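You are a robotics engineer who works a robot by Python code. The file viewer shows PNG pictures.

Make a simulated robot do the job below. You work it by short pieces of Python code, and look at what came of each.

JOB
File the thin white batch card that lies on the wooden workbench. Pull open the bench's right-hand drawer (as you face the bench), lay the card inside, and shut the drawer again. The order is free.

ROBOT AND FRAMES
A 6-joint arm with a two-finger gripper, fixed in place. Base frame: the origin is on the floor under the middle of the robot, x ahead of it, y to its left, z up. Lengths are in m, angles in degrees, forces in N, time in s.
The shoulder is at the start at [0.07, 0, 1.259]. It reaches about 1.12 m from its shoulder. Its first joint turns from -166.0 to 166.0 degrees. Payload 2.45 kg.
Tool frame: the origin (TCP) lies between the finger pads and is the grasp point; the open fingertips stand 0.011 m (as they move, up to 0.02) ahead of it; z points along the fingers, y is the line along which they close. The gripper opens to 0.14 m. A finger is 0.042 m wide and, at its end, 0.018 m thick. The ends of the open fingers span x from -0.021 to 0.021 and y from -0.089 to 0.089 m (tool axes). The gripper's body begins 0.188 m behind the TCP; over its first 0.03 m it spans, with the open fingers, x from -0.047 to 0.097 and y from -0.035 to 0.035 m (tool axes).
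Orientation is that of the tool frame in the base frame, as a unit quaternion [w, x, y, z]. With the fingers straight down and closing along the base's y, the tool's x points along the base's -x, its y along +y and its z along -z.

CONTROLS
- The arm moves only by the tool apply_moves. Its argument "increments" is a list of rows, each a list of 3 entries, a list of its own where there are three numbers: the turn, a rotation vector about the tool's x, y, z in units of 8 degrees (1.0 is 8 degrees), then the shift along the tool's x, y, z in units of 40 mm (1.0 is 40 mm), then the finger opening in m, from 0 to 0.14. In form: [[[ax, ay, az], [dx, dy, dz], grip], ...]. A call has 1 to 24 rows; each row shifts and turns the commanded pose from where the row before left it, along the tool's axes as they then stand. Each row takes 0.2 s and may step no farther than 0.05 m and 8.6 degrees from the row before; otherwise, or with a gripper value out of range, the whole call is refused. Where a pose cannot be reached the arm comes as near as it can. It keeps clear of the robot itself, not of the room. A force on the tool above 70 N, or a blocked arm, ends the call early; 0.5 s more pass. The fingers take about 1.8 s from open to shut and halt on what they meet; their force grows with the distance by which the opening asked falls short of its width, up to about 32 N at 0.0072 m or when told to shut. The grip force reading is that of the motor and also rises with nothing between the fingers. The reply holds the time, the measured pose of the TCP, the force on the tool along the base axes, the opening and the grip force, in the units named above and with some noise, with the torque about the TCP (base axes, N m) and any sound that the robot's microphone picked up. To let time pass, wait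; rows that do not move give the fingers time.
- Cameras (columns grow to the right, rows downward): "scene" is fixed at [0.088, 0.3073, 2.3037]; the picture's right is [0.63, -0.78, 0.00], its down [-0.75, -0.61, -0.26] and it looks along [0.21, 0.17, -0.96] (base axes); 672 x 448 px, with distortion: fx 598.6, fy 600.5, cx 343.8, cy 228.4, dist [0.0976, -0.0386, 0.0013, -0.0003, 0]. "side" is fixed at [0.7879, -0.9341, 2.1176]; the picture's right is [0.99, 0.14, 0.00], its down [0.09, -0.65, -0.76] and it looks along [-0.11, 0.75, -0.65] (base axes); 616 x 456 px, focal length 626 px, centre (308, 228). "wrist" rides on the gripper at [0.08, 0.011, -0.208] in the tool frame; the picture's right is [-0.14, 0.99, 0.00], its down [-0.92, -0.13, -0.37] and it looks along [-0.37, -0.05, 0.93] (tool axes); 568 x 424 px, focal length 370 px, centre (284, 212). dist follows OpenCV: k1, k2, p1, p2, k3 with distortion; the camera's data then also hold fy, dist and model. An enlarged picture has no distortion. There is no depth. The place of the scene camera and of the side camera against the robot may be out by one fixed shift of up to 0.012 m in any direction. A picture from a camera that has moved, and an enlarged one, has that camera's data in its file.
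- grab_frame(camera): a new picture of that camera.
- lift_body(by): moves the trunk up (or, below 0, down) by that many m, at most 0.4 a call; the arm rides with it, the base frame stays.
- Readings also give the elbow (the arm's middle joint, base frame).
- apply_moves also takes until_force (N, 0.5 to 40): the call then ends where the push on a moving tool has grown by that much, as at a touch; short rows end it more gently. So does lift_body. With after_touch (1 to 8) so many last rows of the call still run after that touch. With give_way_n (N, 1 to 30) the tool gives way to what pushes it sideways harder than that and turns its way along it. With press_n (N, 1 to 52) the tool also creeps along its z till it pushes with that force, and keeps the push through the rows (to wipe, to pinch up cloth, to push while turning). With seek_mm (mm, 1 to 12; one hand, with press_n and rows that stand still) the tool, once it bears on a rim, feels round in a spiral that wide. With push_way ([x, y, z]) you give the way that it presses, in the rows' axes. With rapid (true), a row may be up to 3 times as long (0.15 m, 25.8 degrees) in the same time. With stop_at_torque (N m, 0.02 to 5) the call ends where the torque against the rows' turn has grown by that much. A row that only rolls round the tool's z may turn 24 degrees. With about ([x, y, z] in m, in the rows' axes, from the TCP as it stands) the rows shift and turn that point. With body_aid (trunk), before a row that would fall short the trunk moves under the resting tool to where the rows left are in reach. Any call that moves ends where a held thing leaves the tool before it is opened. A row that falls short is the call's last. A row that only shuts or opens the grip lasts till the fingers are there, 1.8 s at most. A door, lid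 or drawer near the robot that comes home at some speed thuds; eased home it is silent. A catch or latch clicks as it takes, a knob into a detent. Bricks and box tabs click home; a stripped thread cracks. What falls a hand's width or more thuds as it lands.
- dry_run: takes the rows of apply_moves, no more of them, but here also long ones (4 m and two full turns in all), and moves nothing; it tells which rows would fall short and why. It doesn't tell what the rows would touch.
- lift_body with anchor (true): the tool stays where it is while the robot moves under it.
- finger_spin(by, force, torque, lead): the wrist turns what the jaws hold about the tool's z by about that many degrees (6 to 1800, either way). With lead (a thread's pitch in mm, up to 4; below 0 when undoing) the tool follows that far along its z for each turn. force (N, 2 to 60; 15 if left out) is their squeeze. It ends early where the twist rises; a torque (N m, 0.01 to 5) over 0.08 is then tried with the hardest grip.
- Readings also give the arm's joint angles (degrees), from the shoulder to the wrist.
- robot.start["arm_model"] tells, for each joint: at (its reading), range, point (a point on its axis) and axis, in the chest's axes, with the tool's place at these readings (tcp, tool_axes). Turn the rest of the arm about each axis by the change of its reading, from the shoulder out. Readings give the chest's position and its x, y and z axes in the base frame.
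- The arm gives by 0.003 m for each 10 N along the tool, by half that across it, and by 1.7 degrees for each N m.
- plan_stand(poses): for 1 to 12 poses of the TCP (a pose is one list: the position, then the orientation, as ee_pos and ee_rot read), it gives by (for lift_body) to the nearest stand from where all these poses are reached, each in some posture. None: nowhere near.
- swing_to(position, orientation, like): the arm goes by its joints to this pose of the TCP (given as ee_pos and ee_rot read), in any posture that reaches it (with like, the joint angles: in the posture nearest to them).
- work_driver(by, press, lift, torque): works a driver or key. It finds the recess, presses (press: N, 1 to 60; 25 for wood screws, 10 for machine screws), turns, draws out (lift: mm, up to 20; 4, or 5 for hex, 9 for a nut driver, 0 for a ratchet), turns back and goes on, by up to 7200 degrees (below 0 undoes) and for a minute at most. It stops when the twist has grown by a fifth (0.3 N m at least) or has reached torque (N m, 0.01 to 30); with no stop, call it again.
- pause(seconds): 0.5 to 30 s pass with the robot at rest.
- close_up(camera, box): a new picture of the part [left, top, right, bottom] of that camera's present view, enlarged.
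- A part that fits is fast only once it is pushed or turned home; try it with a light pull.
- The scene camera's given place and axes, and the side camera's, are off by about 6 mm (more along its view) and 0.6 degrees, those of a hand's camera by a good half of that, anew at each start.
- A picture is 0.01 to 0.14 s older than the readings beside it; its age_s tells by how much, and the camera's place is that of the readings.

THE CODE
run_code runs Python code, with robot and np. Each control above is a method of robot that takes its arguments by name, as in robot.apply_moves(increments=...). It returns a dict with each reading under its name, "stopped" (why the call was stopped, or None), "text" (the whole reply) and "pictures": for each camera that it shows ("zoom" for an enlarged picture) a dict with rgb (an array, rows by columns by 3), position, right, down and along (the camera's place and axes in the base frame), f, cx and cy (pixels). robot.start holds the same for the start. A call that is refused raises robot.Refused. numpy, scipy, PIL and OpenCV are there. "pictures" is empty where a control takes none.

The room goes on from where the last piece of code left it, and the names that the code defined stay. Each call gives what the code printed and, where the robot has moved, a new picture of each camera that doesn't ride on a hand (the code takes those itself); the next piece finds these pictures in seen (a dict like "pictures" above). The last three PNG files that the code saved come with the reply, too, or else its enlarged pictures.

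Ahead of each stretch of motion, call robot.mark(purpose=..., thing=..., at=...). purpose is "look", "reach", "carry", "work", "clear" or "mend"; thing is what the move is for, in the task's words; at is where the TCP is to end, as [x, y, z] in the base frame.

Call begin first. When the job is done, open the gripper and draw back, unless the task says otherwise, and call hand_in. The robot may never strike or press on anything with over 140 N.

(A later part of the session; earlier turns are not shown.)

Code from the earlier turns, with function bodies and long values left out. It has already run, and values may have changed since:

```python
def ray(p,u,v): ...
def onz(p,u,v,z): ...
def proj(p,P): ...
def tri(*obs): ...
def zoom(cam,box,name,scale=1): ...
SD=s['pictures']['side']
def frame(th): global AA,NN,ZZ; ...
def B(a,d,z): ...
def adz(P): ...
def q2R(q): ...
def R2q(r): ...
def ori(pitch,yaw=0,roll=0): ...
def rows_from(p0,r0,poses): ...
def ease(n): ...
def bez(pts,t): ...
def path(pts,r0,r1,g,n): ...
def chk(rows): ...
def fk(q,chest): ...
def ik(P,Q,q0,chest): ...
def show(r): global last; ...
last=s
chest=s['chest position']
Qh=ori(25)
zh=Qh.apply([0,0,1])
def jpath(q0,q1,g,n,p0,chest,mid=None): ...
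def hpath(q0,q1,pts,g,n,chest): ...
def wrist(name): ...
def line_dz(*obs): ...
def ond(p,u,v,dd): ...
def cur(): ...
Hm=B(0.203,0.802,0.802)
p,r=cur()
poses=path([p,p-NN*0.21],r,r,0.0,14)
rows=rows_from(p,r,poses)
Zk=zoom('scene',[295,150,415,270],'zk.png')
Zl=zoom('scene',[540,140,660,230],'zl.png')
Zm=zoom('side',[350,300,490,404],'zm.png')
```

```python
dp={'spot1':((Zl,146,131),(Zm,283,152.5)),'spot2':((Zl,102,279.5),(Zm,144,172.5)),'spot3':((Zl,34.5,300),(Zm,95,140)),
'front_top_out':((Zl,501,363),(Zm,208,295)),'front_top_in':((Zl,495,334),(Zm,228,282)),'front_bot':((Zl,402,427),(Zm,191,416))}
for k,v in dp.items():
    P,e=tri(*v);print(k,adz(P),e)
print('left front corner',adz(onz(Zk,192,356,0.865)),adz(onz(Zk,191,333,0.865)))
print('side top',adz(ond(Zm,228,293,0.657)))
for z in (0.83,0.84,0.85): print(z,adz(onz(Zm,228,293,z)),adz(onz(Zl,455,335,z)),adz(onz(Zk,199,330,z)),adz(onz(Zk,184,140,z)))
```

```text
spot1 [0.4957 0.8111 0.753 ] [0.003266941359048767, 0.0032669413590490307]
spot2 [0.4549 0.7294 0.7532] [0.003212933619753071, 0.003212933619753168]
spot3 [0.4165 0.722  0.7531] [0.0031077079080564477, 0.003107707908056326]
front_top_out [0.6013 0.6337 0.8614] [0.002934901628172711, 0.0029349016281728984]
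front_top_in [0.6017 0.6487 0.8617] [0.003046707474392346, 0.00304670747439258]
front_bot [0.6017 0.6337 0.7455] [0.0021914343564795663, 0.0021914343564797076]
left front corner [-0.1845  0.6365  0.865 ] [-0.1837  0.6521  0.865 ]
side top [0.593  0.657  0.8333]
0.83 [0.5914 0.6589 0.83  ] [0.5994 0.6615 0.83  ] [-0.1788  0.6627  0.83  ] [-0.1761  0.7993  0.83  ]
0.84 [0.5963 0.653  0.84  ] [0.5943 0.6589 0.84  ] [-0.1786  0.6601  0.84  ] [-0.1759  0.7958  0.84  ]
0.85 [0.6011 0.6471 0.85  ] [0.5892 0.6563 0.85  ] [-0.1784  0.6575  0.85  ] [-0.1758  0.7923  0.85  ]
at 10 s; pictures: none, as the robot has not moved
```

```python
p,r=cur()
tgt=p-NN*0.10
poses=path([p,tgt],r,r,0.0,8)
rows=rows_from(p,r,poses)
print(robot.dry_run(increments=rows_from(p,r,poses+[(tgt-0.05*zh,r,0.04)]))['text'])
robot.mark(purpose='work',thing='right-hand drawer',at=tgt.tolist())
show(robot.apply_moves(increments=rows,give_way_n=10,until_force=28));print(last['text'])
W4=wrist('w4.png')
```

```text
every row is in reach
t 14.4 stop None adz [0.2015 0.4953 0.7977] F(adz) [-0.9192  4.0305 -7.2   ] T [0.11, 0.12, -0.43] w 0.008 gf 31.9 q [-0.2, 85.2, 0.0, 132.7, -40.1, -95.2, 64.6] chest [0.0401, 0.0015, 1.2577]
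time_s: 14.4
ee_pos: [0.4927, 0.2078, 0.7977]
ee_rot: [0.211, 0.324, 0.77, 0.507]
contact_force: [2.2, 3.5, -7.2]
ft_torque: [0.11, 0.12, -0.43]
gripper_width: 0.008
grasp_force: 31.9
joint angles: [-0.2, 85.2, 0.0, 132.7, -40.1, -95.2, 64.6]
elbow: [0.4875, 0.0006, 1.2536]
joints allow a turn about the tool's z of: [100.0, -230.0]
trunk travel left (down, up): [-0.069, 0.161]
chest position: [0.0401, 0.0015, 1.2577]
chest axes: [[1.0, 0.0, -0.0007], [0.0, 1.0, -0.0004], [0.0007, 0.0004, 1.0]]
at 14 s; pictures: scene, side, w4.png
```

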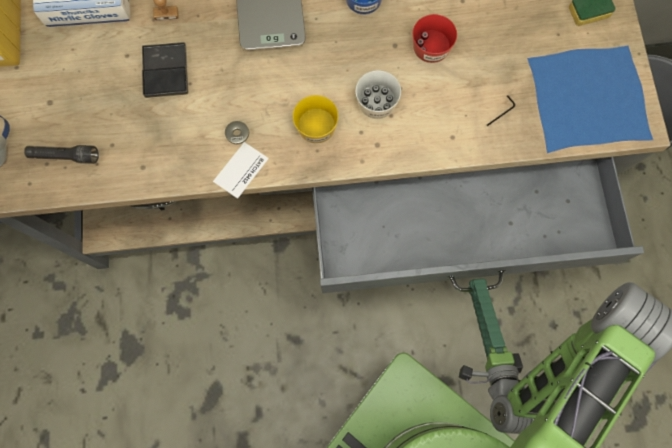

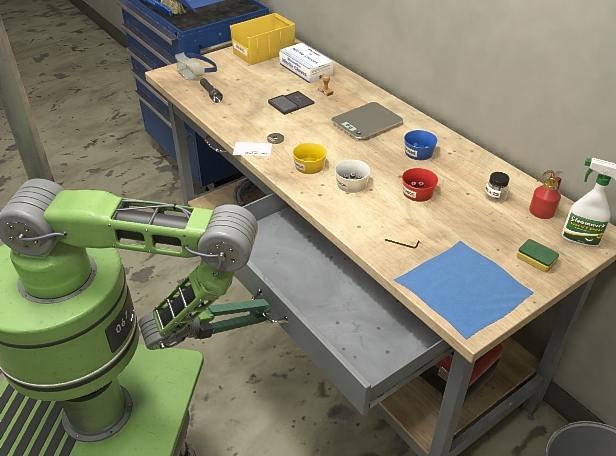

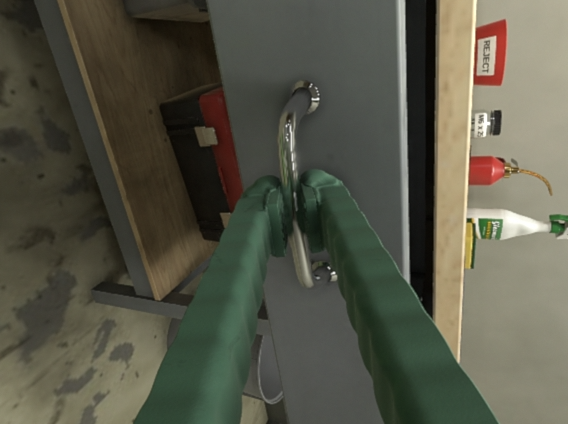

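```python
from scipy.interpolate import BSpline
Popen,Ropen=cur()
def box_pts(x,y,z,n=(4,3,6)):
    return np.array([[i,j,k] for i in np.linspace(*x,n[0]) for j in np.linspace(*y,n[1]) for k in np.linspace(*z,n[2])])
def tool_pts(g):
    P=[]
    for z in np.linspace(-0.188,0.02,22):
        t=np.clip((0.0-z)/0.188,0,1);out=(g/2+0.02)*(1-t)+0.036*t
        for x in (-0.024,0,0.024):
            for y in (-out,-g/2*(1-t)-0.01*t,g/2*(1-t)+0.01*t,out): P.append([x,y,z])
    return {'fing':np.array(P),'body':box_pts((-0.05,0.05),(-0.037,0.037),(-0.22,-0.188)),'cam':box_pts((0.06,0.105),(-0.02,0.04),(-0.24,-0.19)),'flange':box_pts((-0.05,0.05),(-0.05,0.07),(-0.28,-0.22)),'wrist':box_pts((-0.055,0.055),(-0.055,0.055),(-0.37,-0.28))}
def sdbox(P,lo,hi):
    q=np.maximum(np.array(lo)-P,P-np.array(hi));return np.linalg.norm(np.maximum(q,0),axis=1)+np.minimum(q.max(1),0)
OB={'top':((-1.1,0.789,0.863),(0.705,1.5,0.901)),'front':((-0.19,0.539,0.74),(0.6,0.556,0.861)),'left':((-0.185,0.55,0.74),(-0.175,0.9,0.836)),'right':((0.585,0.55,0.74),(0.6,0.9,0.836)),'floor':((-0.18,0.55,0.74),(0.6,0.9,0.751)),'handle':((0.135,0.49,0.793),(0.272,0.54,0.804))}
MB=lambda:np.c_[AA,NN,ZZ]
def clear(P,Q,g,extra=None):
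    tp=tool_pts(g)
    if extra is not None: tp['card']=extra
    res=[]
    for k,v in tp.items():
        W=(Q.apply(v)+P)@MB()
        for o,(lo,hi) in OB.items(): res.append((round(float(sdbox(W,lo,hi).min()),3),k,o))
    return sorted(res)
def spath(keys,g,n,deg=3,wrot=0.005,ramp=0.25):
    # keys: a,d,z,pitch,yaw,roll control points
    K=np.array(keys,float);k=min(deg,len(K)-1);m=len(K)
    kn=np.r_[np.zeros(k),np.linspace(0,1,m-k+1),np.ones(k)];sp=BSpline(kn,K,k)
    u=np.linspace(0,1,600);X=sp(u);D=np.diff(X,axis=0)
    ds=np.sqrt((D[:,:3]**2).sum(1)+wrot**2*(D[:,3:]**2).sum(1));S=np.r_[0,np.cumsum(ds)];S/=S[-1]
    t=(np.arange(n)+0.5)/n;v=np.minimum(1,np.minimum(t,1-t)/ramp);v=np.sin(v*np.pi/2);e=np.cumsum(v)/v.sum()
    return [(B(*x[:3]),ori(*x[3:]),g) for x in sp(np.interp(e,S,u))]
def pyr(Q):
    z=adz(Q.apply([0,0,1]));pitch=np.degrees(np.arcsin(-z[2]));yaw=np.degrees(np.arctan2(-z[0],z[1]))
    return [pitch,yaw,np.degrees((ori(pitch,yaw).inv()*Q).as_rotvec()[2])]
def key_now():
    p,r=cur();return list(adz(p))+pyr(r)
def report(poses,extra=None):
    q=last['joint angles'];ch=last['chest position']
    for P,Q,g in poses:
        q,e=ik(P,Q,q,ch);wc=fk(q,ch)[0][5]
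        print(adz(P),np.round(pyr(Q),0),np.round(q,0),'rw %.3f'%np.hypot(wc[0]-0.04,wc[1]),clear(P,Q,g,extra)[:2])
print(key_now())
keys=[key_now(),[0.2015,0.455,0.812,25,0,0],[0.195,0.45,0.86,25,0,0],[0.16,0.50,0.945,22,0,0],[0.0,0.63,0.96,12,0,0],[-0.25,0.66,0.95,3,0,0],[-0.366,0.67,0.905,0,0,0],[-0.366,0.715,0.901,0,0,0]]
poses=spath(keys,0.036,23,ramp=0.25)
report(poses)
p,r=cur();rows=[[[0,0,0],[0,0,0],0.036]]+rows_from(p,r,poses);print(chk(rows));print(robot.dry_run(increments=rows)['text'])
```

```text
[np.float64(0.20145472196004735), np.float64(0.4953283002211766), np.float64(0.7977), np.float64(23.361160542710056), np.float64(-0.41613431994997935), np.float64(0.22455887923300047)]
[0.2014 0.4902 0.7997] [24. -0.  0.] [  1.  85.   0. 133. -41. -95.  64.] rw 0.240 [(0.004, 'fing', 'handle'), (0.015, 'fing', 'front')]
[0.2011 0.4758 0.8071] [24. -0.  0.] [  4.  84.   0. 136. -43. -94.  61.] rw 0.232 [(0.011, 'fing', 'handle'), (0.029, 'fing', 'front')]
[0.1988 0.4593 0.8263] [25. -0.  0.] [  7.  82.   0. 139. -46. -94.  58.] rw 0.221 [(0.02, 'fing', 'handle'), (0.046, 'fing', 'front')]
[0.1918 0.4587 0.8587] [25. -0.  0.] [  6.  78.   0. 144. -45. -95.  58.] rw 0.215 [(0.031, 'fing', 'handle'), (0.052, 'fing', 'front')]
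[0.1794 0.4722 0.8925] [24. -0.  0.] [  1.  74.   0. 148. -41. -98.  61.] rw 0.214 [(0.048, 'fing', 'handle'), (0.056, 'fing', 'front')]
[0.1591 0.4941 0.9196] [22.  0. -0.] [  -8.   71.    0.  150.  -35. -102.   66.] rw 0.214 [(0.044, 'fing', 'front'), (0.073, 'fing', 'handle')]
[0.1326 0.5193 0.9364] [20. -0. -0.] [ -18.   69.    0.  151.  -26. -105.   73.] rw 0.218 [(0.036, 'fing', 'front'), (0.09, 'fing', 'handle')]
[0.1028 0.5444 0.9458] [19. -0.  0.] [ -29.   68.    0.  150.  -16. -108.   80.] rw 0.225 [(0.042, 'fing', 'front'), (0.1, 'fing', 'handle')]
[0.0707 0.5679 0.9511] [17. -0.  0.] [ -39.   68.    0.  148.   -6. -108.   86.] rw 0.237 [(0.052, 'fing', 'front'), (0.118, 'fing', 'handle')]
[0.0365 0.5889 0.9541] [15. -0.  0.] [ -48.   67.    0.  145.    3. -107.   92.] rw 0.251 [(0.061, 'fing', 'front'), (0.141, 'fing', 'handle')]
[0.0005 0.6069 0.9556] [13.  0.  0.] [ -56.   67.    0.  142.   11. -105.   96.] rw 0.268 [(0.066, 'fing', 'front'), (0.159, 'body', 'front')]
[-0.0372  0.6213  0.956 ] [11.  0.  0.] [ -63.   67.    0.  138.   19. -103.   98.] rw 0.287 [(0.068, 'fing', 'front'), (0.138, 'fing', 'left')]
[-0.0761  0.6323  0.9554] [10. -0.  0.] [ -70.   68.    0.  134.   25. -100.   99.] rw 0.307 [(0.068, 'fing', 'front'), (0.109, 'fing', 'left')]
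[-0.1157  0.6408  0.9538] [ 8. -0.  0.] [-76.  68.   0. 130.  31. -98.  99.] rw 0.329 [(0.066, 'fing', 'front'), (0.085, 'fing', 'left')]
[-0.1556  0.6475  0.951 ] [7. 0. 0.] [-81.  69.   0. 125.  36. -95.  99.] rw 0.353 [(0.063, 'fing', 'front'), (0.075, 'fing', 'left')]
[-0.1957  0.6528  0.9468] [ 5. -0.  0.] [-86.  70.   0. 120.  41. -93.  97.] rw 0.379 [(0.057, 'fing', 'front'), (0.071, 'fing', 'left')]
[-0.2358  0.6573  0.9407] [ 4. -0. -0.] [-90.  72.   0. 115.  45. -91.  95.] rw 0.407 [(0.054, 'fing', 'front'), (0.071, 'fing', 'left')]
[-0.2754  0.6617  0.9323] [ 3. -0.  0.] [-93.  74.   0. 108.  48. -89.  92.] rw 0.437 [(0.073, 'fing', 'front'), (0.087, 'body', 'front')]
[-0.3121  0.6678  0.9224] [ 1.  0. -0.] [-96.  77.   0. 101.  51. -87.  88.] rw 0.467 [(0.098, 'body', 'front'), (0.102, 'fing', 'front')]
[-0.3422  0.6781  0.9125] [ 1. -0. -0.] [-97.  80.   0.  94.  52. -86.  85.] rw 0.496 [(0.091, 'fing', 'top'), (0.115, 'body', 'front')]
[-0.3606  0.6943  0.9048] [0. 0. 0.] [-97.  82.   0.  89.  52. -84.  82.] rw 0.520 [(0.075, 'fing', 'top'), (0.125, 'body', 'front')]
[-0.3657  0.7094  0.9016] [ 0. -0.  0.] [-96.  83.   0.  85.  51. -83.  81.] rw 0.534 [(0.06, 'fing', 'top'), (0.127, 'body', 'front')]
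[-0.366  0.715  0.901] [ 0. -0.  0.] [-95.  83.   0.  85.  51. -82.  80.] rw 0.538 [(0.054, 'fing', 'top'), (0.127, 'body', 'front')]
(np.float64(1.9066569624412326), np.float64(0.0407511235569667), 24)
would fall short: row 6, 7, 8, 9, 10, 11, 12, 13, 14, 15, 16, 17, 18, 19, 20, 21, 22 (row 6: the arm would meet the robot's body; short by 0.026 m and 1.0 degrees; no clear posture reaches the last pose from here; it does with the tool turned by [-15.0, 15.0, 21.0] degrees about the base axes; with body_aid the robot looks for a place from which the rows are in reach)
at 14 s; pictures: scene, side
```

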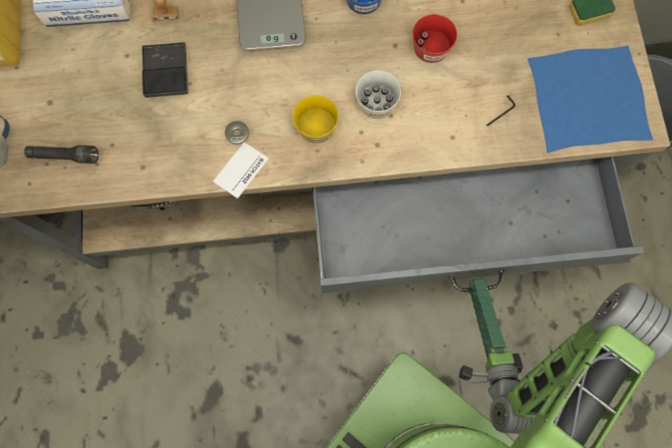

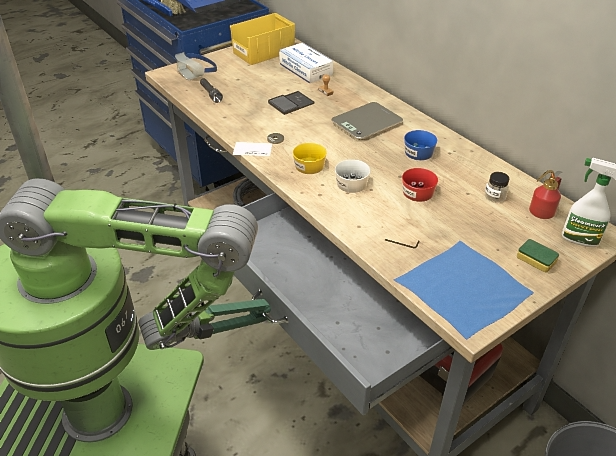

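```python
keys=[key_now(),[0.2015,0.455,0.810,24,0,0],[0.19,0.455,0.86,22,8,0],[0.155,0.505,0.945,17,18,0],[0.02,0.65,0.955,10,18,0],[-0.22,0.675,0.95,3,6,0],[-0.366,0.67,0.905,0,0,0],[-0.366,0.72,0.901,0,0,0]]
poses=spath(keys,0.036,22,ramp=0.2)
report(poses)
p,r=cur();rows=[[[0,0,0],[0,0,0],0.036]]+rows_from(p,r,poses);print(chk(rows));print(robot.dry_run(increments=rows)['text'])
```

```text
[0.2014 0.4882 0.8002] [23. -0.  0.] [  1.  85.   0. 133. -42. -95.  63.] rw 0.239 [(0.005, 'fing', 'handle'), (0.017, 'fing', 'front')]
[0.2002 0.47   0.811 ] [24.  1.  0.] [  6.  85.   0. 136. -46. -94.  60.] rw 0.230 [(0.011, 'fing', 'handle'), (0.035, 'fing', 'front')]
[0.1947 0.459  0.836 ] [23.  4.  0.] [ 11.  81.   0. 138. -53. -90.  56.] rw 0.232 [(0.019, 'fing', 'handle'), (0.045, 'fing', 'front')]
[0.1851 0.4652 0.8674] [21.  8.  0.] [ 11.  76.   0. 140. -58. -87.  57.] rw 0.246 [(0.026, 'fing', 'handle'), (0.048, 'fing', 'front')]
[0.1718 0.4809 0.8981] [20. 12. -0.] [  9.  72.   0. 141. -60. -86.  60.] rw 0.261 [(0.043, 'fing', 'front'), (0.052, 'fing', 'handle')]
[0.1523 0.5045 0.9226] [18. 15.  0.] [  4.  69.   0. 142. -59. -87.  63.] rw 0.274 [(0.029, 'fing', 'front'), (0.076, 'fing', 'handle')]
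[0.1273 0.5333 0.9377] [16. 17. -0.] [ -3.  67.   0. 141. -55. -90.  66.] rw 0.282 [(0.035, 'fing', 'front'), (0.092, 'fing', 'handle')]
[0.0986 0.5629 0.9457] [14. 17.  0.] [-11.  67.   0. 140. -49. -93.  69.] rw 0.290 [(0.044, 'fing', 'front'), (0.108, 'fing', 'handle')]
[0.0669 0.5905 0.9499] [13. 17. -0.] [-20.  67.   0. 139. -41. -97.  73.] rw 0.296 [(0.055, 'fing', 'front'), (0.123, 'fing', 'handle')]
[0.0322 0.6144 0.9518] [11. 17.  0.] [ -29.   68.    0.  137.  -33. -100.   77.] rw 0.301 [(0.062, 'fing', 'front'), (0.13, 'body', 'front')]
[-0.0052  0.6334  0.9526] [10. 16.  0.] [ -38.   68.    0.  136.  -22. -103.   81.] rw 0.306 [(0.065, 'fing', 'front'), (0.116, 'body', 'front')]
[-0.0447  0.647   0.9526] [ 8. 14.  0.] [ -48.   69.    0.  134.  -12. -104.   85.] rw 0.312 [(0.066, 'fing', 'front'), (0.105, 'body', 'front')]
[-0.0852  0.6564  0.9516] [ 7. 13.  0.] [ -57.   70.    0.  131.   -0. -104.   90.] rw 0.321 [(0.065, 'fing', 'front'), (0.097, 'body', 'front')]
[-0.1262  0.6628  0.9495] [ 6. 11. -0.] [ -66.   71.    0.  128.   11. -102.   93.] rw 0.336 [(0.062, 'fing', 'front'), (0.077, 'fing', 'left')]
[-0.1673  0.6668  0.946 ] [5. 9. 0.] [ -74.   71.    0.  124.   20. -100.   95.] rw 0.355 [(0.057, 'fing', 'front'), (0.071, 'fing', 'left')]
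[-0.2085  0.6693  0.9408] [4. 7. 0.] [-81.  72.   0. 119.  29. -96.  96.] rw 0.380 [(0.05, 'fing', 'front'), (0.066, 'fing', 'left')]
[-0.2495  0.6707  0.9337] [3. 5. 0.] [-87.  74.   0. 113.  37. -93.  94.] rw 0.409 [(0.048, 'fing', 'front'), (0.069, 'body', 'front')]
[-0.2903  0.6729  0.9249] [2. 3. 0.] [-92.  76.   0. 106.  43. -90.  91.] rw 0.443 [(0.073, 'body', 'front'), (0.075, 'fing', 'front')]
[-0.3282  0.6792  0.9149] [ 1.  2. -0.] [-95.  79.   0.  98.  49. -87.  87.] rw 0.480 [(0.089, 'fing', 'top'), (0.097, 'body', 'front')]
[-0.3559  0.6937  0.9061] [0. 0. 0.] [-96.  81.   0.  90.  51. -84.  83.] rw 0.515 [(0.075, 'fing', 'top'), (0.119, 'body', 'front')]
[-0.3654  0.7124  0.9018] [0. 0. 0.] [-95.  83.   0.  85.  51. -82.  81.] rw 0.536 [(0.057, 'fing', 'top'), (0.126, 'body', 'front')]
[-0.366  0.72   0.901] [ 0. -0.  0.] [-95.  83.   0.  84.  51. -82.  80.] rw 0.542 [(0.049, 'fing', 'top'), (0.126, 'body', 'front')]
(np.float64(4.64097455567177), np.float64(0.042216225406737536), 23)
would fall short: row 18, 19, 20, 21, 22 (row 18: the arm would meet the robot's body; short by 0.018 m and 1.0 degrees; no clear posture reaches the last pose from here; it does with the tool turned by [-15.0, 15.0, 21.0] degrees about the base axes; with body_aid the robot looks for a place from which the rows are in reach)
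at 14 s; pictures: scene, side
```

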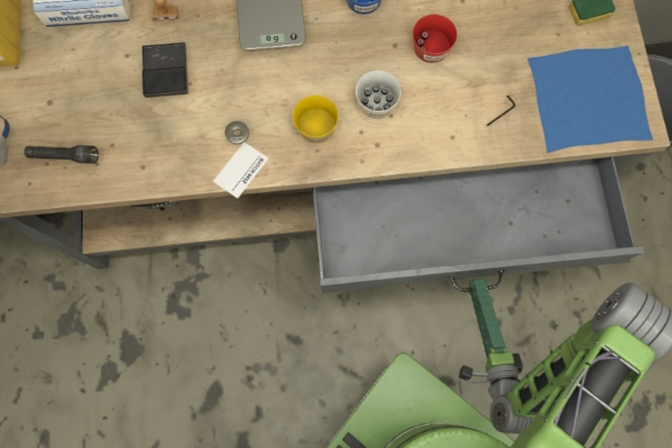

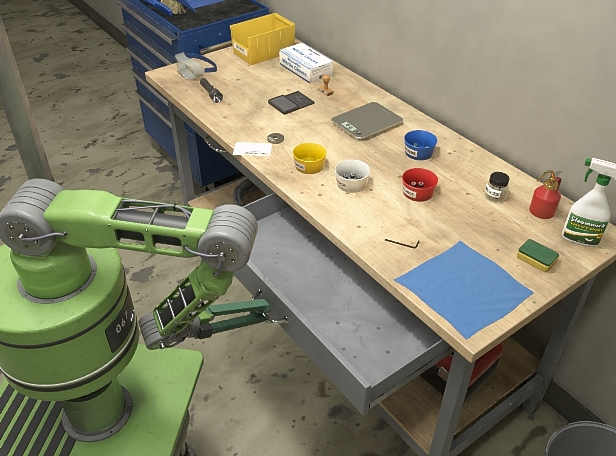

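```python
def pose7(P,Q): return [float(x) for x in P]+R2q(Q)
base=poses[:12]
for yaw in (-20,-10,0,10,20,30):
    for (d_,z_) in ((0.72,0.901),(0.768,0.901)):
        P=B(-0.366,d_,z_);Q=ori(0,yaw)
        q,e=ik(P,Q,[-95,83,0,84,51,-82,80],chest)
        print(yaw,d_,np.round(q),robot.dry_run(increments=rows_from(p,r,base+[(P,Q,0.036)]))['text'],'|',robot.plan_stand(poses=[pose7(P,Q)])['text'])
```

```text
-20 0.72 [-100.   91.    0.   59.   77.  -82.   61.] would fall short: row 13 (row 13: the arm would meet the robot's body; short by 0.175 m and 18.0 degrees; no clear posture reaches the last pose from here; with body_aid the robot looks for a place from which the rows are in reach) | by: None
-20 0.768 [-96.  94.   0.  49.  75. -79.  55.] would fall short: row 13 (row 13: the arm would meet the robot's body; short by 0.166 m and 17.0 degrees; no clear posture reaches the last pose from here; with body_aid the robot looks for a place from which the rows are in reach) | by: None
-10 0.72 [-98.  86.   0.  73.  64. -81.  71.] would fall short: row 13 (row 13: the arm would meet the robot's body; short by 0.154 m and 12.0 degrees; no clear posture reaches the last pose from here; with body_aid the robot looks for a place from which the rows are in reach) | by: None
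-10 0.768 [-94.  89.   0.  65.  62. -77.  67.] would fall short: row 13 (row 13: the arm would meet the robot's body; short by 0.141 m and 10.0 degrees; no clear posture reaches the last pose from here; it does with the tool turned by [-12.0, 17.0, 21.0] degrees about the base axes; with body_aid the robot looks for a place from which the rows are in reach) | by: None
0 0.72 [-95.  84.   0.  83.  51. -82.  80.] would fall short: row 13 (row 13: the arm would meet the robot's body; short by 0.125 m and 6.0 degrees; no clear posture reaches the last pose from here; it does with the tool turned by [-15.0, 15.0, 21.0] degrees about the base axes; with body_aid the robot looks for a place from which the rows are in reach) | by: None
0 0.768 [-91.  85.   0.  76.  48. -77.  77.] would fall short: row 13 (row 13: the arm would meet the robot's body; short by 0.102 m and 5.0 degrees; no clear posture reaches the last pose from here; it does with the tool turned by [0.0, 0.0, 15.0] degrees about the base axes; with body_aid the robot looks for a place from which the rows are in reach) | by: None
10 0.72 [-90.  82.   0.  91.  35. -84.  86.] would fall short: row 13 (row 13: the arm would meet the robot's body; short by 0.079 m and 2.0 degrees; no clear posture reaches the last pose from here; it does with the tool turned by [-9.0, 6.0, 11.0] degrees about the base axes; with body_aid the robot looks for a place from which the rows are in reach) | by: None
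10 0.768 [-87.  83.   0.  84.  32. -79.  83.] would fall short: row 13 (row 13: the arm would meet the robot's body; short by 0.044 m and 1.0 degrees; no clear posture reaches the last pose from here; it does with the tool turned by [-9.0, 6.0, 11.0] degrees about the base axes; with body_aid the robot looks for a place from which the rows are in reach) | by: None
20 0.72 [-85.  81.   0.  95.  20. -87.  89.] would fall short: row 13 (row 13: the arm would meet the robot's body; short by 0.01 m and 0.0 degrees; no clear posture reaches the last pose from here; it does with the tool turned by [-14.0, 6.0, 0.0] degrees about the base axes; with body_aid the robot looks for a place from which the rows are in reach) | by: 0.0
20 0.768 [-81.  82.   0.  88.  16. -81.  87.] every row is in reach | by: 0.0
30 0.72 [-78.  81.   0.  97.   3. -88.  90.] every row is in reach | by: 0.0
30 0.768 [-75.  82.   0.  90.  -0. -82.  90.] every row is in reach | by: 0.0
at 14 s; pictures: scene, side
```

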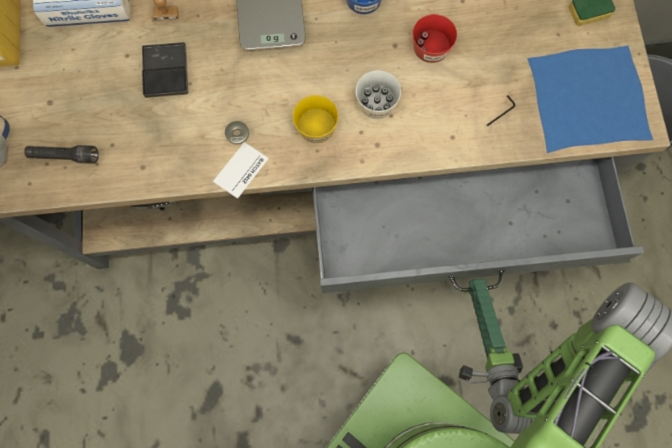

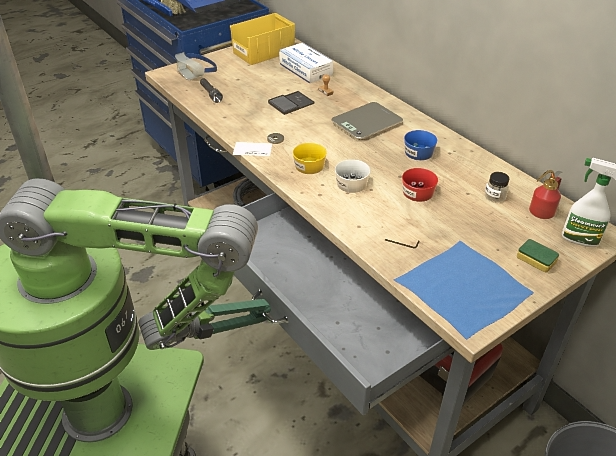

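```python
Zn=zoom('side',[0,0,300,300],'zn.png')
for uv in ((0,20),(22,60),(40,175)):
    o,dv=ray(SD,*uv);print([o+dv*(yy-o[1])/dv[1] for yy in (0.2,0.3,0.4)])
for yaw in (14,16,18,20):
    for (a_,d_) in ((-0.366,0.765),(-0.372,0.765),(-0.34,0.72)):
        P=B(a_,d_,0.90);Q=ori(0,yaw)
        q,e=ik(P,Q,[-85,83,0,84,21,-82,80],chest)
        print(yaw,a_,d_,np.round(q,1),robot.dry_run(increments=rows_from(p,r,base+[(P,Q,0.036)]))['text'][:110])
Zo=zoom('side',[215,120,295,180],'zo.png')
Zp=zoom('wrist',[220,150,360,300],'zp.png')
```

```text
[array([-0.0047,  0.2   ,  1.6067]), array([-0.0746,  0.3   ,  1.5616]), array([-0.1444,  0.4   ,  1.5165])]
[array([0.0155, 0.2   , 1.5211]), array([-0.0526,  0.3   ,  1.4685]), array([-0.1207,  0.4   ,  1.4159])]
[array([-0.0344,  0.2   ,  1.2169]), array([-0.1069,  0.3   ,  1.1375]), array([-0.1794,  0.4   ,  1.0581])]
14 -0.366 0.765 [-84.8  83.    0.   86.3  26.2 -80.4  85.3] would fall short: row 13 (row 13: the arm would meet the robot's body; short by 0.015 m and 0.0 degrees; no cl
14 -0.372 0.765 [-85.3  83.1   0.   85.6  26.7 -79.9  84.9] would fall short: row 13 (row 13: the arm would meet the robot's body; short by 0.021 m and 1.0 degrees; no cl
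14 -0.34 0.72 [-85.8  81.4   0.   95.6  26.9 -87.3  88.7] would fall short: row 13 (row 13: the arm would meet the robot's body; short by 0.026 m and 1.0 degrees; no cl
16 -0.366 0.765 [-83.7  82.8   0.   87.2  23.  -80.8  86.1] every row is in reach
16 -0.372 0.765 [-84.2  82.9   0.   86.5  23.5 -80.3  85.8] every row is in reach
16 -0.34 0.72 [-84.6  81.3   0.   96.4  23.6 -87.9  89.1] would fall short: row 13 (row 13: the arm would meet the robot's body; short by 0.01 m and 0.0 degrees; no cle
18 -0.366 0.765 [-82.5  82.6   0.   88.   19.8 -81.1  86.8] every row is in reach
18 -0.372 0.765 [-83.   82.8   0.   87.3  20.3 -80.7  86.6] every row is in reach
18 -0.34 0.72 [-83.3  81.2   0.   97.1  20.4 -88.4  89.4] every row is in reach
20 -0.366 0.765 [-81.3  82.5   0.   88.6  16.5 -81.5  87.5] every row is in reach
20 -0.372 0.765 [-81.9  82.6   0.   87.9  17.1 -81.   87.2] every row is in reach
20 -0.34 0.72 [-82.   81.2   0.   97.7  17.  -88.9  89.7] every row is in reach
at 14 s; pictures: scene, side, zn.png, zo.png, zp.png
```

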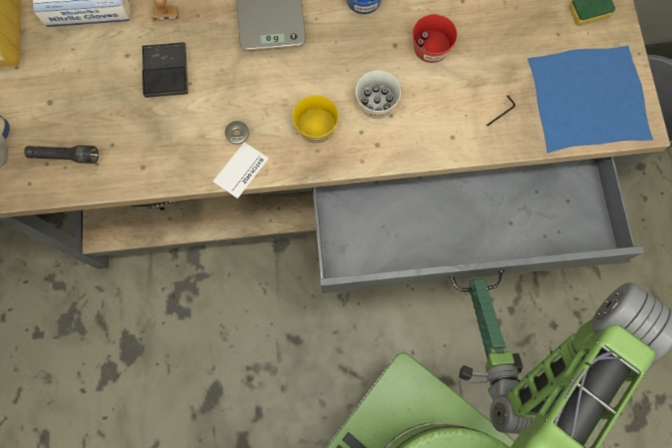

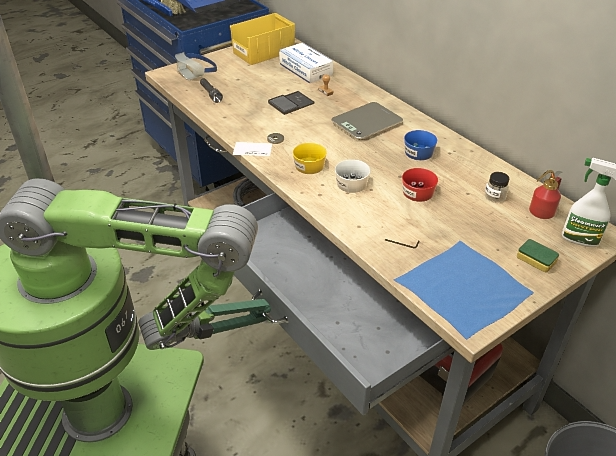

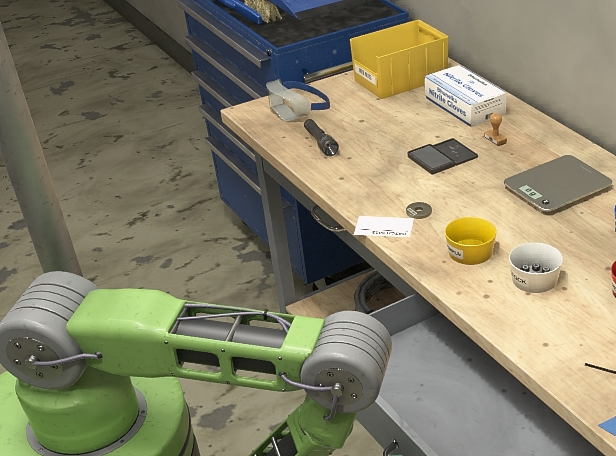

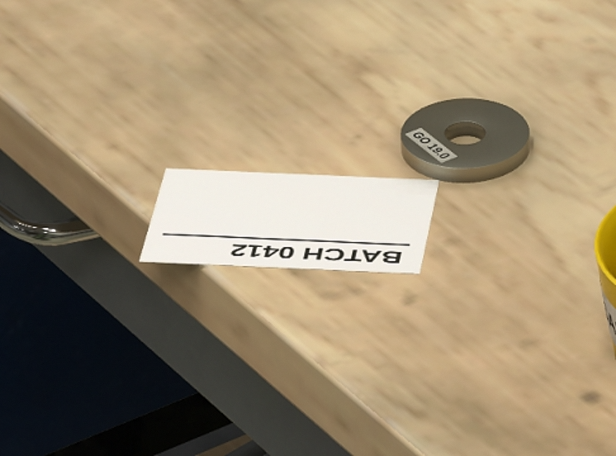

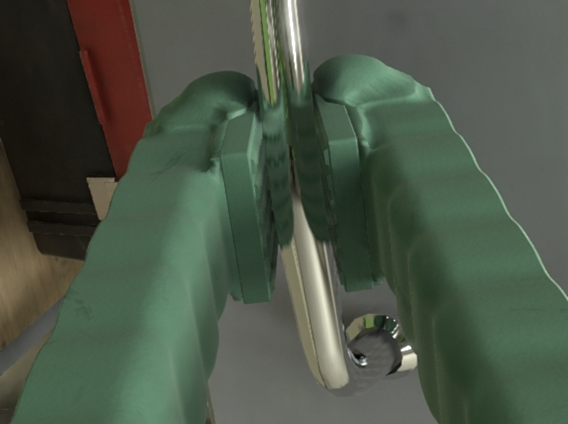

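```python
keys=[key_now(),[0.2015,0.455,0.810,24,0,0],[0.19,0.452,0.86,22,8,0],[0.155,0.50,0.95,17,18,0],[0.02,0.64,0.965,10,18,0],[-0.19,0.655,0.96,3,18,0],[-0.31,0.675,0.91,0,18,0],[-0.340,0.722,0.901,0,18,0]]
poses=spath(keys,0.036,21,ramp=0.2)
report(poses)
p,r=cur();rows=[[[0,0,0],[0,0,0],0.036]]+rows_from(p,r,poses);print(chk(rows));d=robot.dry_run(increments=rows)['text'];print(d)
if d.startswith('every'):
    robot.mark(purpose='clear',thing='right-hand drawer handle',at=p.tolist())
    show(robot.apply_moves(increments=rows[:1]))
    keys[0]=key_now();poses=spath(keys,0.036,21,ramp=0.2)
    poses=[(P,Q,0.036 if i<6 else 0.024) for i,(P,Q,g) in enumerate(poses)]
    p,r=cur();rows=rows_from(p,r,poses);d=robot.dry_run(increments=rows)['text'];print(d)
    if d.startswith('every'):
        robot.mark(purpose='reach',thing='batch card',at=B(-0.368,0.765,0.90).tolist())
        show(robot.apply_moves(increments=rows))
        W5=wrist('w5.png');L5=last
```

```text
[0.2014 0.4878 0.8003] [23. -0.  0.] [  2.  85.   0. 134. -42. -95.  63.] rw 0.239 [(0.005, 'fing', 'handle'), (0.018, 'fing', 'front')]
[0.2001 0.469  0.8116] [24.  1.  0.] [  6.  84.   0. 136. -46. -94.  59.] rw 0.229 [(0.011, 'fing', 'handle'), (0.036, 'fing', 'front')]
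[0.1943 0.4574 0.8376] [23.  4.  0.] [ 11.  81.   0. 139. -53. -90.  56.] rw 0.231 [(0.021, 'fing', 'handle'), (0.047, 'fing', 'front')]
[0.1846 0.4629 0.8699] [21.  9.  0.] [ 12.  76.   0. 141. -58. -87.  57.] rw 0.245 [(0.03, 'fing', 'handle'), (0.051, 'fing', 'front')]
[0.1713 0.4776 0.9015] [20. 12.  0.] [ 10.  71.   0. 142. -61. -85.  60.] rw 0.260 [(0.047, 'fing', 'front'), (0.055, 'fing', 'handle')]
[0.1518 0.5002 0.9272] [18. 15.  0.] [  5.  68.   0. 142. -60. -87.  63.] rw 0.271 [(0.035, 'fing', 'front'), (0.081, 'fing', 'handle')]
[0.1265 0.5282 0.9437] [16. 17. -0.] [ -3.  66.   0. 142. -56. -90.  66.] rw 0.278 [(0.041, 'fing', 'front'), (0.098, 'fing', 'handle')]
[0.0976 0.5571 0.9529] [14. 18.  0.] [-11.  66.   0. 141. -50. -93.  69.] rw 0.285 [(0.05, 'fing', 'front'), (0.113, 'fing', 'handle')]
[0.0656 0.5841 0.958 ] [13. 18.  0.] [-19.  66.   0. 140. -43. -97.  72.] rw 0.291 [(0.061, 'fing', 'front'), (0.13, 'fing', 'handle')]
[0.0305 0.6074 0.9608] [11. 18.  0.] [ -28.   67.    0.  139.  -35. -100.   76.] rw 0.297 [(0.069, 'fing', 'front'), (0.14, 'body', 'front')]
[-0.0077  0.6254  0.962 ] [ 9. 18.  0.] [ -36.   67.    0.  137.  -27. -102.   79.] rw 0.303 [(0.073, 'fing', 'front'), (0.125, 'body', 'front')]
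[-0.0482  0.6377  0.962 ] [ 8. 18.  0.] [ -45.   68.    0.  135.  -19. -104.   83.] rw 0.309 [(0.073, 'fing', 'front'), (0.113, 'body', 'front')]
[-0.0898  0.6458  0.9604] [ 6. 18.  0.] [ -53.   69.    0.  133.  -11. -105.   86.] rw 0.316 [(0.071, 'fing', 'front'), (0.102, 'fing', 'left')]
[-0.1317  0.6515  0.9567] [ 5. 18.  0.] [ -60.   71.    0.  130.   -3. -105.   89.] rw 0.326 [(0.066, 'fing', 'front'), (0.083, 'fing', 'left')]
[-0.1735  0.6562  0.9506] [ 4. 18.  0.] [ -67.   72.    0.  126.    4. -104.   91.] rw 0.340 [(0.059, 'fing', 'front'), (0.075, 'fing', 'left')]
[-0.2148  0.6613  0.9414] [ 3. 18.  0.] [ -73.   74.    0.  122.   10. -102.   93.] rw 0.359 [(0.048, 'fing', 'front'), (0.067, 'body', 'front')]
[-0.2551  0.6689  0.9297] [ 1. 18. -0.] [ -78.   76.    0.  116.   15. -100.   93.] rw 0.384 [(0.036, 'fing', 'front'), (0.05, 'body', 'front')]
[-0.2924  0.6817  0.9173] [ 1. 18.  0.] [-82.  78.   0. 109.  19. -96.  92.] rw 0.414 [(0.03, 'body', 'front'), (0.037, 'fing', 'front')]
[-0.3203  0.6993  0.9075] [ 0. 18.  0.] [-83.  80.   0. 103.  20. -92.  91.] rw 0.444 [(0.026, 'body', 'front'), (0.037, 'flange', 'front')]
[-0.3355  0.7155  0.9024] [ 0. 18.  0.] [-83.  81.   0.  99.  20. -90.  90.] rw 0.466 [(0.034, 'body', 'front'), (0.035, 'flange', 'front')]
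[-0.34   0.722  0.901] [ 0. 18.  0.] [-83.  81.   0.  98.  20. -89.  89.] rw 0.473 [(0.036, 'body', 'front'), (0.036, 'flange', 'front')]
(np.float64(4.6643824525071444), np.float64(0.04266062011007115), 22)
every row is in reach
t 15.8 stop None adz [0.2015 0.4954 0.7978] F(adz) [0.2121 0.3536 0.1   ] T [-0.01, 0.03, -0.02] w 0.0361 gf 0.1 q [-0.3, 85.3, 0.0, 132.6, -40.1, -95.3, 64.9] chest [0.0399, 0.0001, 1.2576]
every row is in reach
t 20.5 stop None adz [-0.3403  0.7156  0.8951] F(adz) [0.495  0.3536 0.3   ] T [0.02, 0.02, 0.03] w 0.0239 gf 0.0 q [-83.7, 81.2, 0.0, 97.9, 20.4, -88.5, 89.5] chest [0.04, -0.0, 1.2576]
at 20 s; pictures: scene, side, w5.png
```

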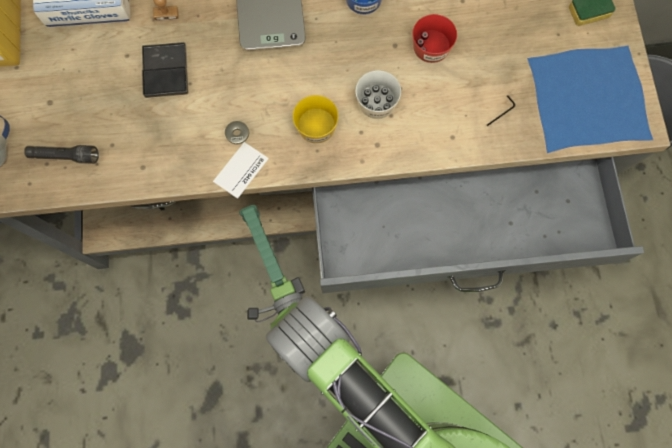

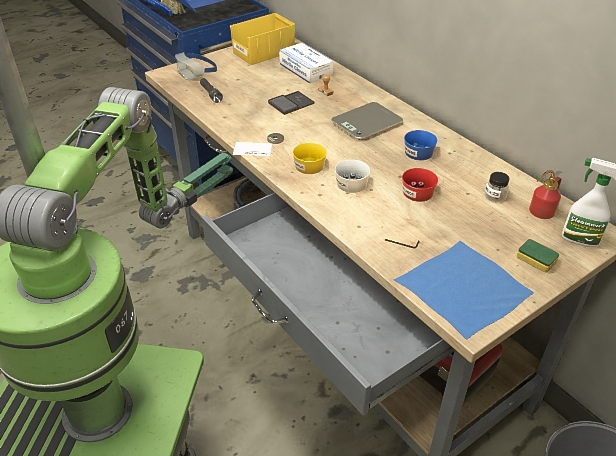

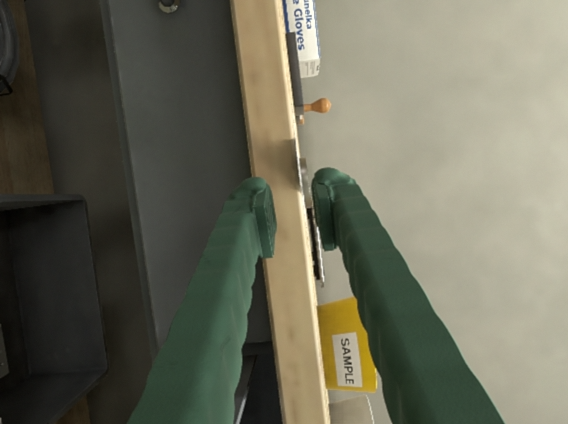

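```python
print(key_now(),keys[0]);print(last['text'])
Zq=zoom('wrist',[210,120,390,270],'zq.png',2)
Zr=zoom('scene',[195,155,307,235],'zr.png',1.5)
Zs=zoom('side',[190,125,293,201],'zs.png',1.5)
print(adz(W5['position']))
```

```text
[np.float64(-0.34025978310696675), np.float64(0.7155920625607861), np.float64(0.8951), np.float64(0.7695211326643667), np.float64(18.262009768304605), np.float64(-0.26616712767657164)] [np.float64(0.201525432638166), np.float64(0.4953990108992952), np.float64(0.7978), np.float64(23.275821257151307), np.float64(-0.3697293555680811), np.float64(0.4507138726554024)]
time_s: 20.5
ee_pos: [0.2654, 0.7466, 0.8951]
ee_rot: [0.164, 0.163, 0.693, 0.683]
contact_force: [0.6, -0.1, 0.3]
ft_torque: [0.02, 0.02, 0.03]
gripper_width: 0.0239
grasp_force: 0.0
joint angles: [-83.7, 81.2, 0.0, 97.9, 20.4, -88.5, 89.5]
elbow: [0.1183, 0.415, 1.2839]
joints allow a turn about the tool's z of: [80.0, -260.0]
trunk travel left (down, up): [-0.069, 0.161]
chest position: [0.04, -0.0, 1.2576]
chest axes: [[1.0, 0.0, -0.0001], [0.0, 1.0, 0.0001], [0.0001, -0.0001, 1.0]]
[-0.3522  0.4933  0.9079]
at 20 s; pictures: zq.png, zr.png, zs.png
```

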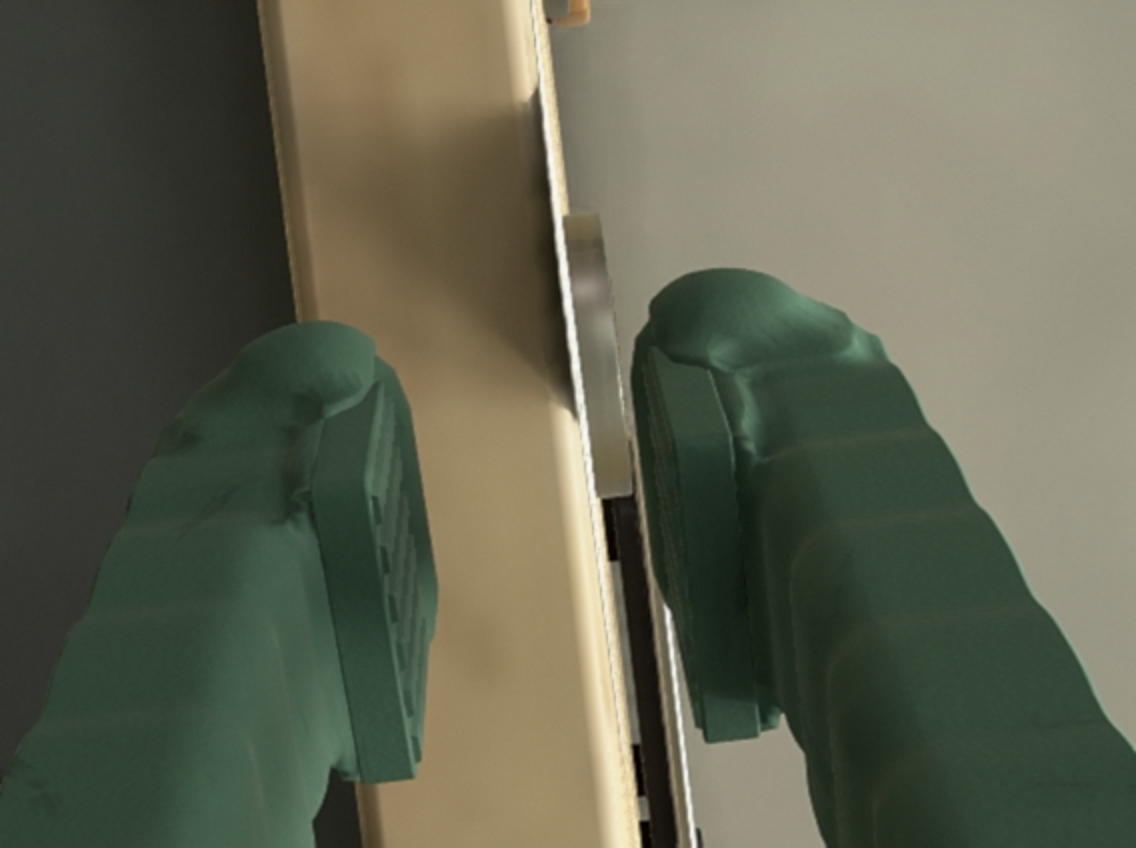

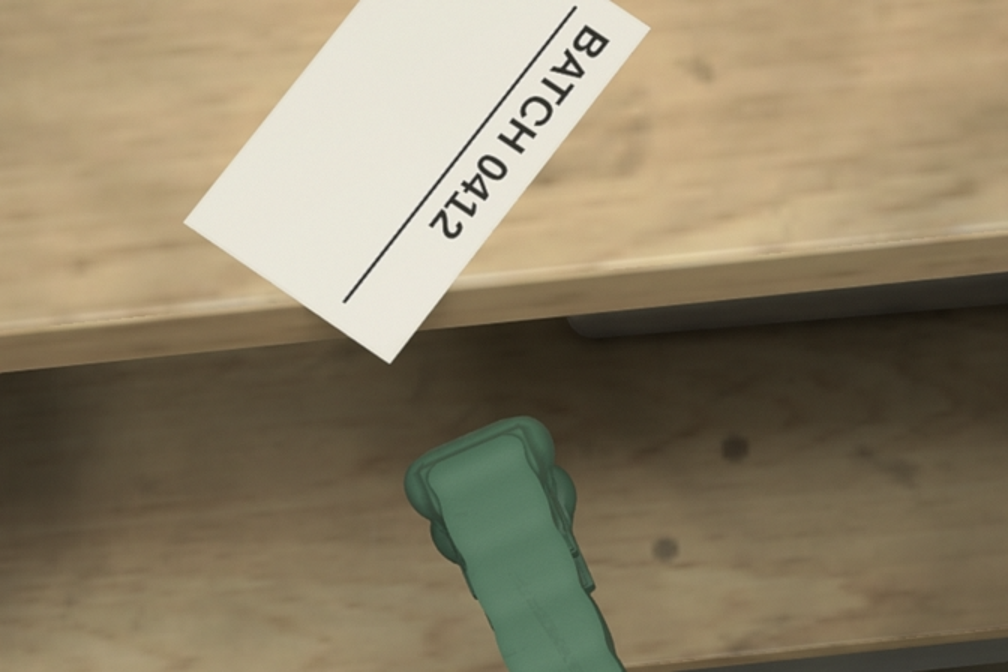

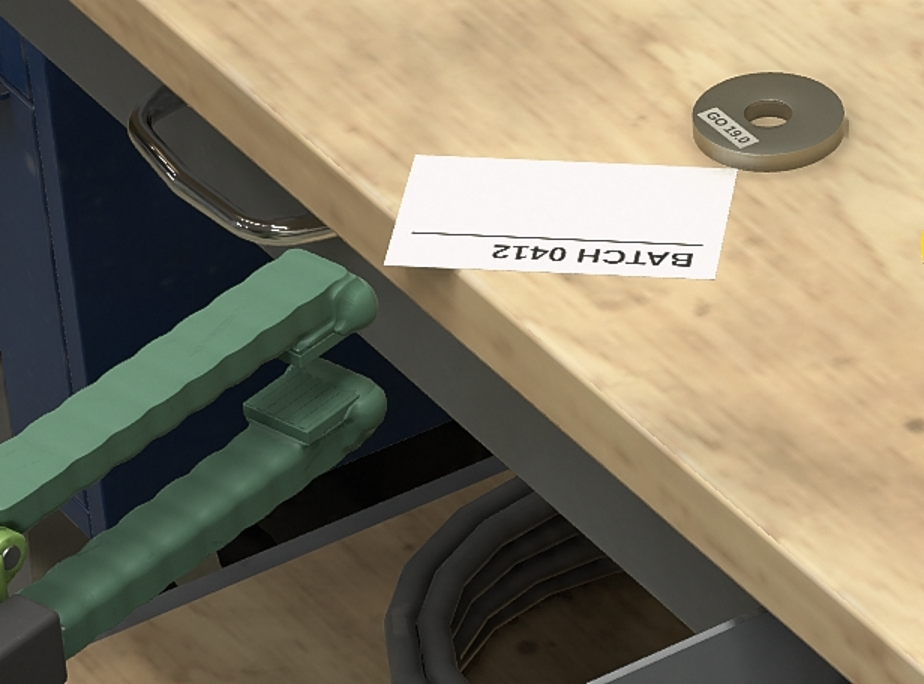

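```python
p,r=cur()
def tray(pic,u,v):
    o,d=ray(pic,u,v);return r.inv().apply(o-p),r.inv().apply(d)
def at_z(pic,u,v,z): o,d=tray(pic,u,v);return o+d*(z-o[2])/d[2]
def at_x(pic,u,v,x): o,d=tray(pic,u,v);return o+d*(x-o[0])/d[0]
def at_y(pic,u,v,y): o,d=tray(pic,u,v);return o+d*(y-o[1])/d[1]
for z in (-0.025,-0.02,-0.015,-0.01):
    print(z,[at_z(Zq,u/2,v/2,z) for u,v in ((366,485),(414,778),(677,435),(706,742))])
for x in (0.014,0.016,0.018): print('far',x,at_x(Zq,377/2,385/2,x),at_x(Zq,655/2,350/2,x),'near',at_x(Zq,366/2,485/2,x),at_x(Zq,677/2,435/2,x))
print('side: lower pad corners',[at_y(Zs,u/1.5,v/1.5,-0.012) for u,v in ((244,405),(308,433),(358,394),(292,366))])
print('scene upper tip',[at_y(Zr,u/1.5,v/1.5,0.02) for u,v in ((405,485),(425,453),(470,433),(518,416),(553,450),(578,556))])
print('scene lower',[at_y(Zr,u/1.5,v/1.5,-0.02) for u,v in ((430,535),(576,495))],at_y(Zr,594/1.5,586/1.5,-0.013))
print('tri pad corner lower near-right',r.inv().apply(tri((Zr,594/1.5,586/1.5),(Zs,308/1.5,433/1.5))[0]-p))
Cc,e=tri((Zr,390.5/1.5,363/1.5),(Zs,384.5/1.5,265/1.5));print('card C tri',adz(Cc),r.inv().apply(Cc-p))
for z in (0.90,0.905):
    print(z,'C',adz(onz(Zr,390.5/1.5,363/1.5,z)),'edge',adz(onz(Zr,150/1.5,322/1.5,z-0.002)),adz(onz(Zr,600/1.5,277/1.5,z-0.002)),'bottom',adz(onz(Zr,150/1.5,358/1.5,z-0.036)),adz(onz(Zr,600/1.5,313/1.5,z-0.036)))
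print('card crossing edge (wrist)',adz(ond(Zq,541/2,92/2,0.791)),adz(ond(Zq,580/2,420/2,0.791)),'corner',adz(ond(Zq,563/2,280/2,0.767)))
print('bench bottom',adz(ond(Zq,280/2,200/2,0.791)))
```

```text
-0.025 [array([ 0.0143, -0.0094, -0.025 ]), array([-0.0168, -0.0096, -0.025 ]), array([ 0.0152,  0.0198, -0.025 ]), array([-0.0169,  0.0193, -0.025 ])]
-0.02 [array([ 0.0125, -0.0099, -0.02  ]), array([-0.0195, -0.0101, -0.02  ]), array([ 0.0134,  0.0201, -0.02  ]), array([-0.0195,  0.0196, -0.02  ])]
-0.015 [array([ 0.0107, -0.0105, -0.015 ]), array([-0.0222, -0.0107, -0.015 ]), array([ 0.0116,  0.0204, -0.015 ]), array([-0.0222,  0.0198, -0.015 ])]
-0.01 [array([ 0.0088, -0.011 , -0.01  ]), array([-0.0249, -0.0112, -0.01  ]), array([ 0.0098,  0.0206, -0.01  ]), array([-0.0249,  0.0201, -0.01  ])]
far 0.014 [ 0.014  -0.0098  0.0064] [0.014  0.0201 0.0056] near [ 0.014  -0.0095 -0.0242] [ 0.014   0.02   -0.0217]
far 0.016 [ 0.016  -0.0092 -0.    ] [ 0.016   0.0198 -0.0008] near [ 0.016  -0.0089 -0.0296] [ 0.016   0.0197 -0.0272]
far 0.018 [ 0.018  -0.0086 -0.0064] [ 0.018   0.0195 -0.0072] near [ 0.018  -0.0083 -0.0351] [ 0.018   0.0194 -0.0328]
side: lower pad corners [array([ 0.0162, -0.012 , -0.0247]), array([-0.0154, -0.012 , -0.0248]), array([-0.0141, -0.012 ,  0.0055]), array([ 0.0185, -0.012 ,  0.0053])]
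scene upper tip [array([0.0166, 0.02  , 0.0148]), array([0.0078, 0.02  , 0.0214]), array([-0.0063,  0.02  ,  0.0216]), array([-0.0208,  0.02  ,  0.0206]), array([-0.0261,  0.02  ,  0.0069]), array([-0.0206,  0.02  , -0.0256])]
scene lower [array([ 0.0174, -0.02  ,  0.012 ]), array([-0.0265, -0.02  ,  0.0055])] [-0.0208 -0.013  -0.0249]
tri pad corner lower near-right [-0.0201 -0.0077 -0.0279]
card C tri [-0.3642  0.7628  0.9076] [0.0079 0.0132 0.0522]
0.9 C [-0.365   0.7671  0.9   ] edge [-0.4346  0.7879  0.898 ] [-0.3024  0.7877  0.898 ] bottom [-0.4419  0.7888  0.864 ] [-0.3068  0.7886  0.864 ]
0.905 C [-0.3642  0.7653  0.905 ] edge [-0.4336  0.7861  0.903 ] [-0.3019  0.7859  0.903 ] bottom [-0.4409  0.7871  0.869 ] [-0.3063  0.7869  0.869 ]
card crossing edge (wrist) [-0.3945  0.791   0.9059] [-0.348   0.791   0.9057] corner [-0.3667  0.767   0.9059]
bench bottom [-0.3843  0.791   0.8672]
at 20 s; pictures: none, as the robot has not moved
```

```python
p,r=cur();Qc=ori(0,18);Pc=B(-0.371,0.7606,0.9012)
poses=path([p,B(-0.357,0.735,0.9012),Pc],r,Qc,0.024,7)
rows=rows_from(p,r,poses);d=robot.dry_run(increments=rows)['text'];print(d)
if d.startswith('every'):
    robot.mark(purpose='reach',thing='batch card',at=Pc.tolist())
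    show(robot.apply_moves(increments=rows,until_force=3));print(key_now())
    Zq2=zoom('wrist',[210,120,390,270],'zq.png',2)
    Zr2=zoom('scene',[195,155,307,235],'zr.png',1.5)
    Zs2=zoom('side',[190,125,293,201],'zs.png',1.5)
```

```text
every row is in reach
t 23.2 stop None adz [-0.3723  0.7618  0.9028] F(adz) [-0.1414  0.2828  0.2   ] T [-0.03, -0.01, 0.01] w 0.0239 gf 0.1 q [-83.3, 82.3, 0.0, 88.3, 20.3, -81.1, 86.8] chest [0.0399, 0.0002, 1.2575]
[np.float64(-0.3722917202947173), np.float64(0.7617661353722676), np.float64(0.9028), np.float64(5.963540027744094e-16), np.float64(18.184983125873643), np.float64(0.0)]
at 23 s; pictures: scene, side, zq.png, zr.png, zs.png
```

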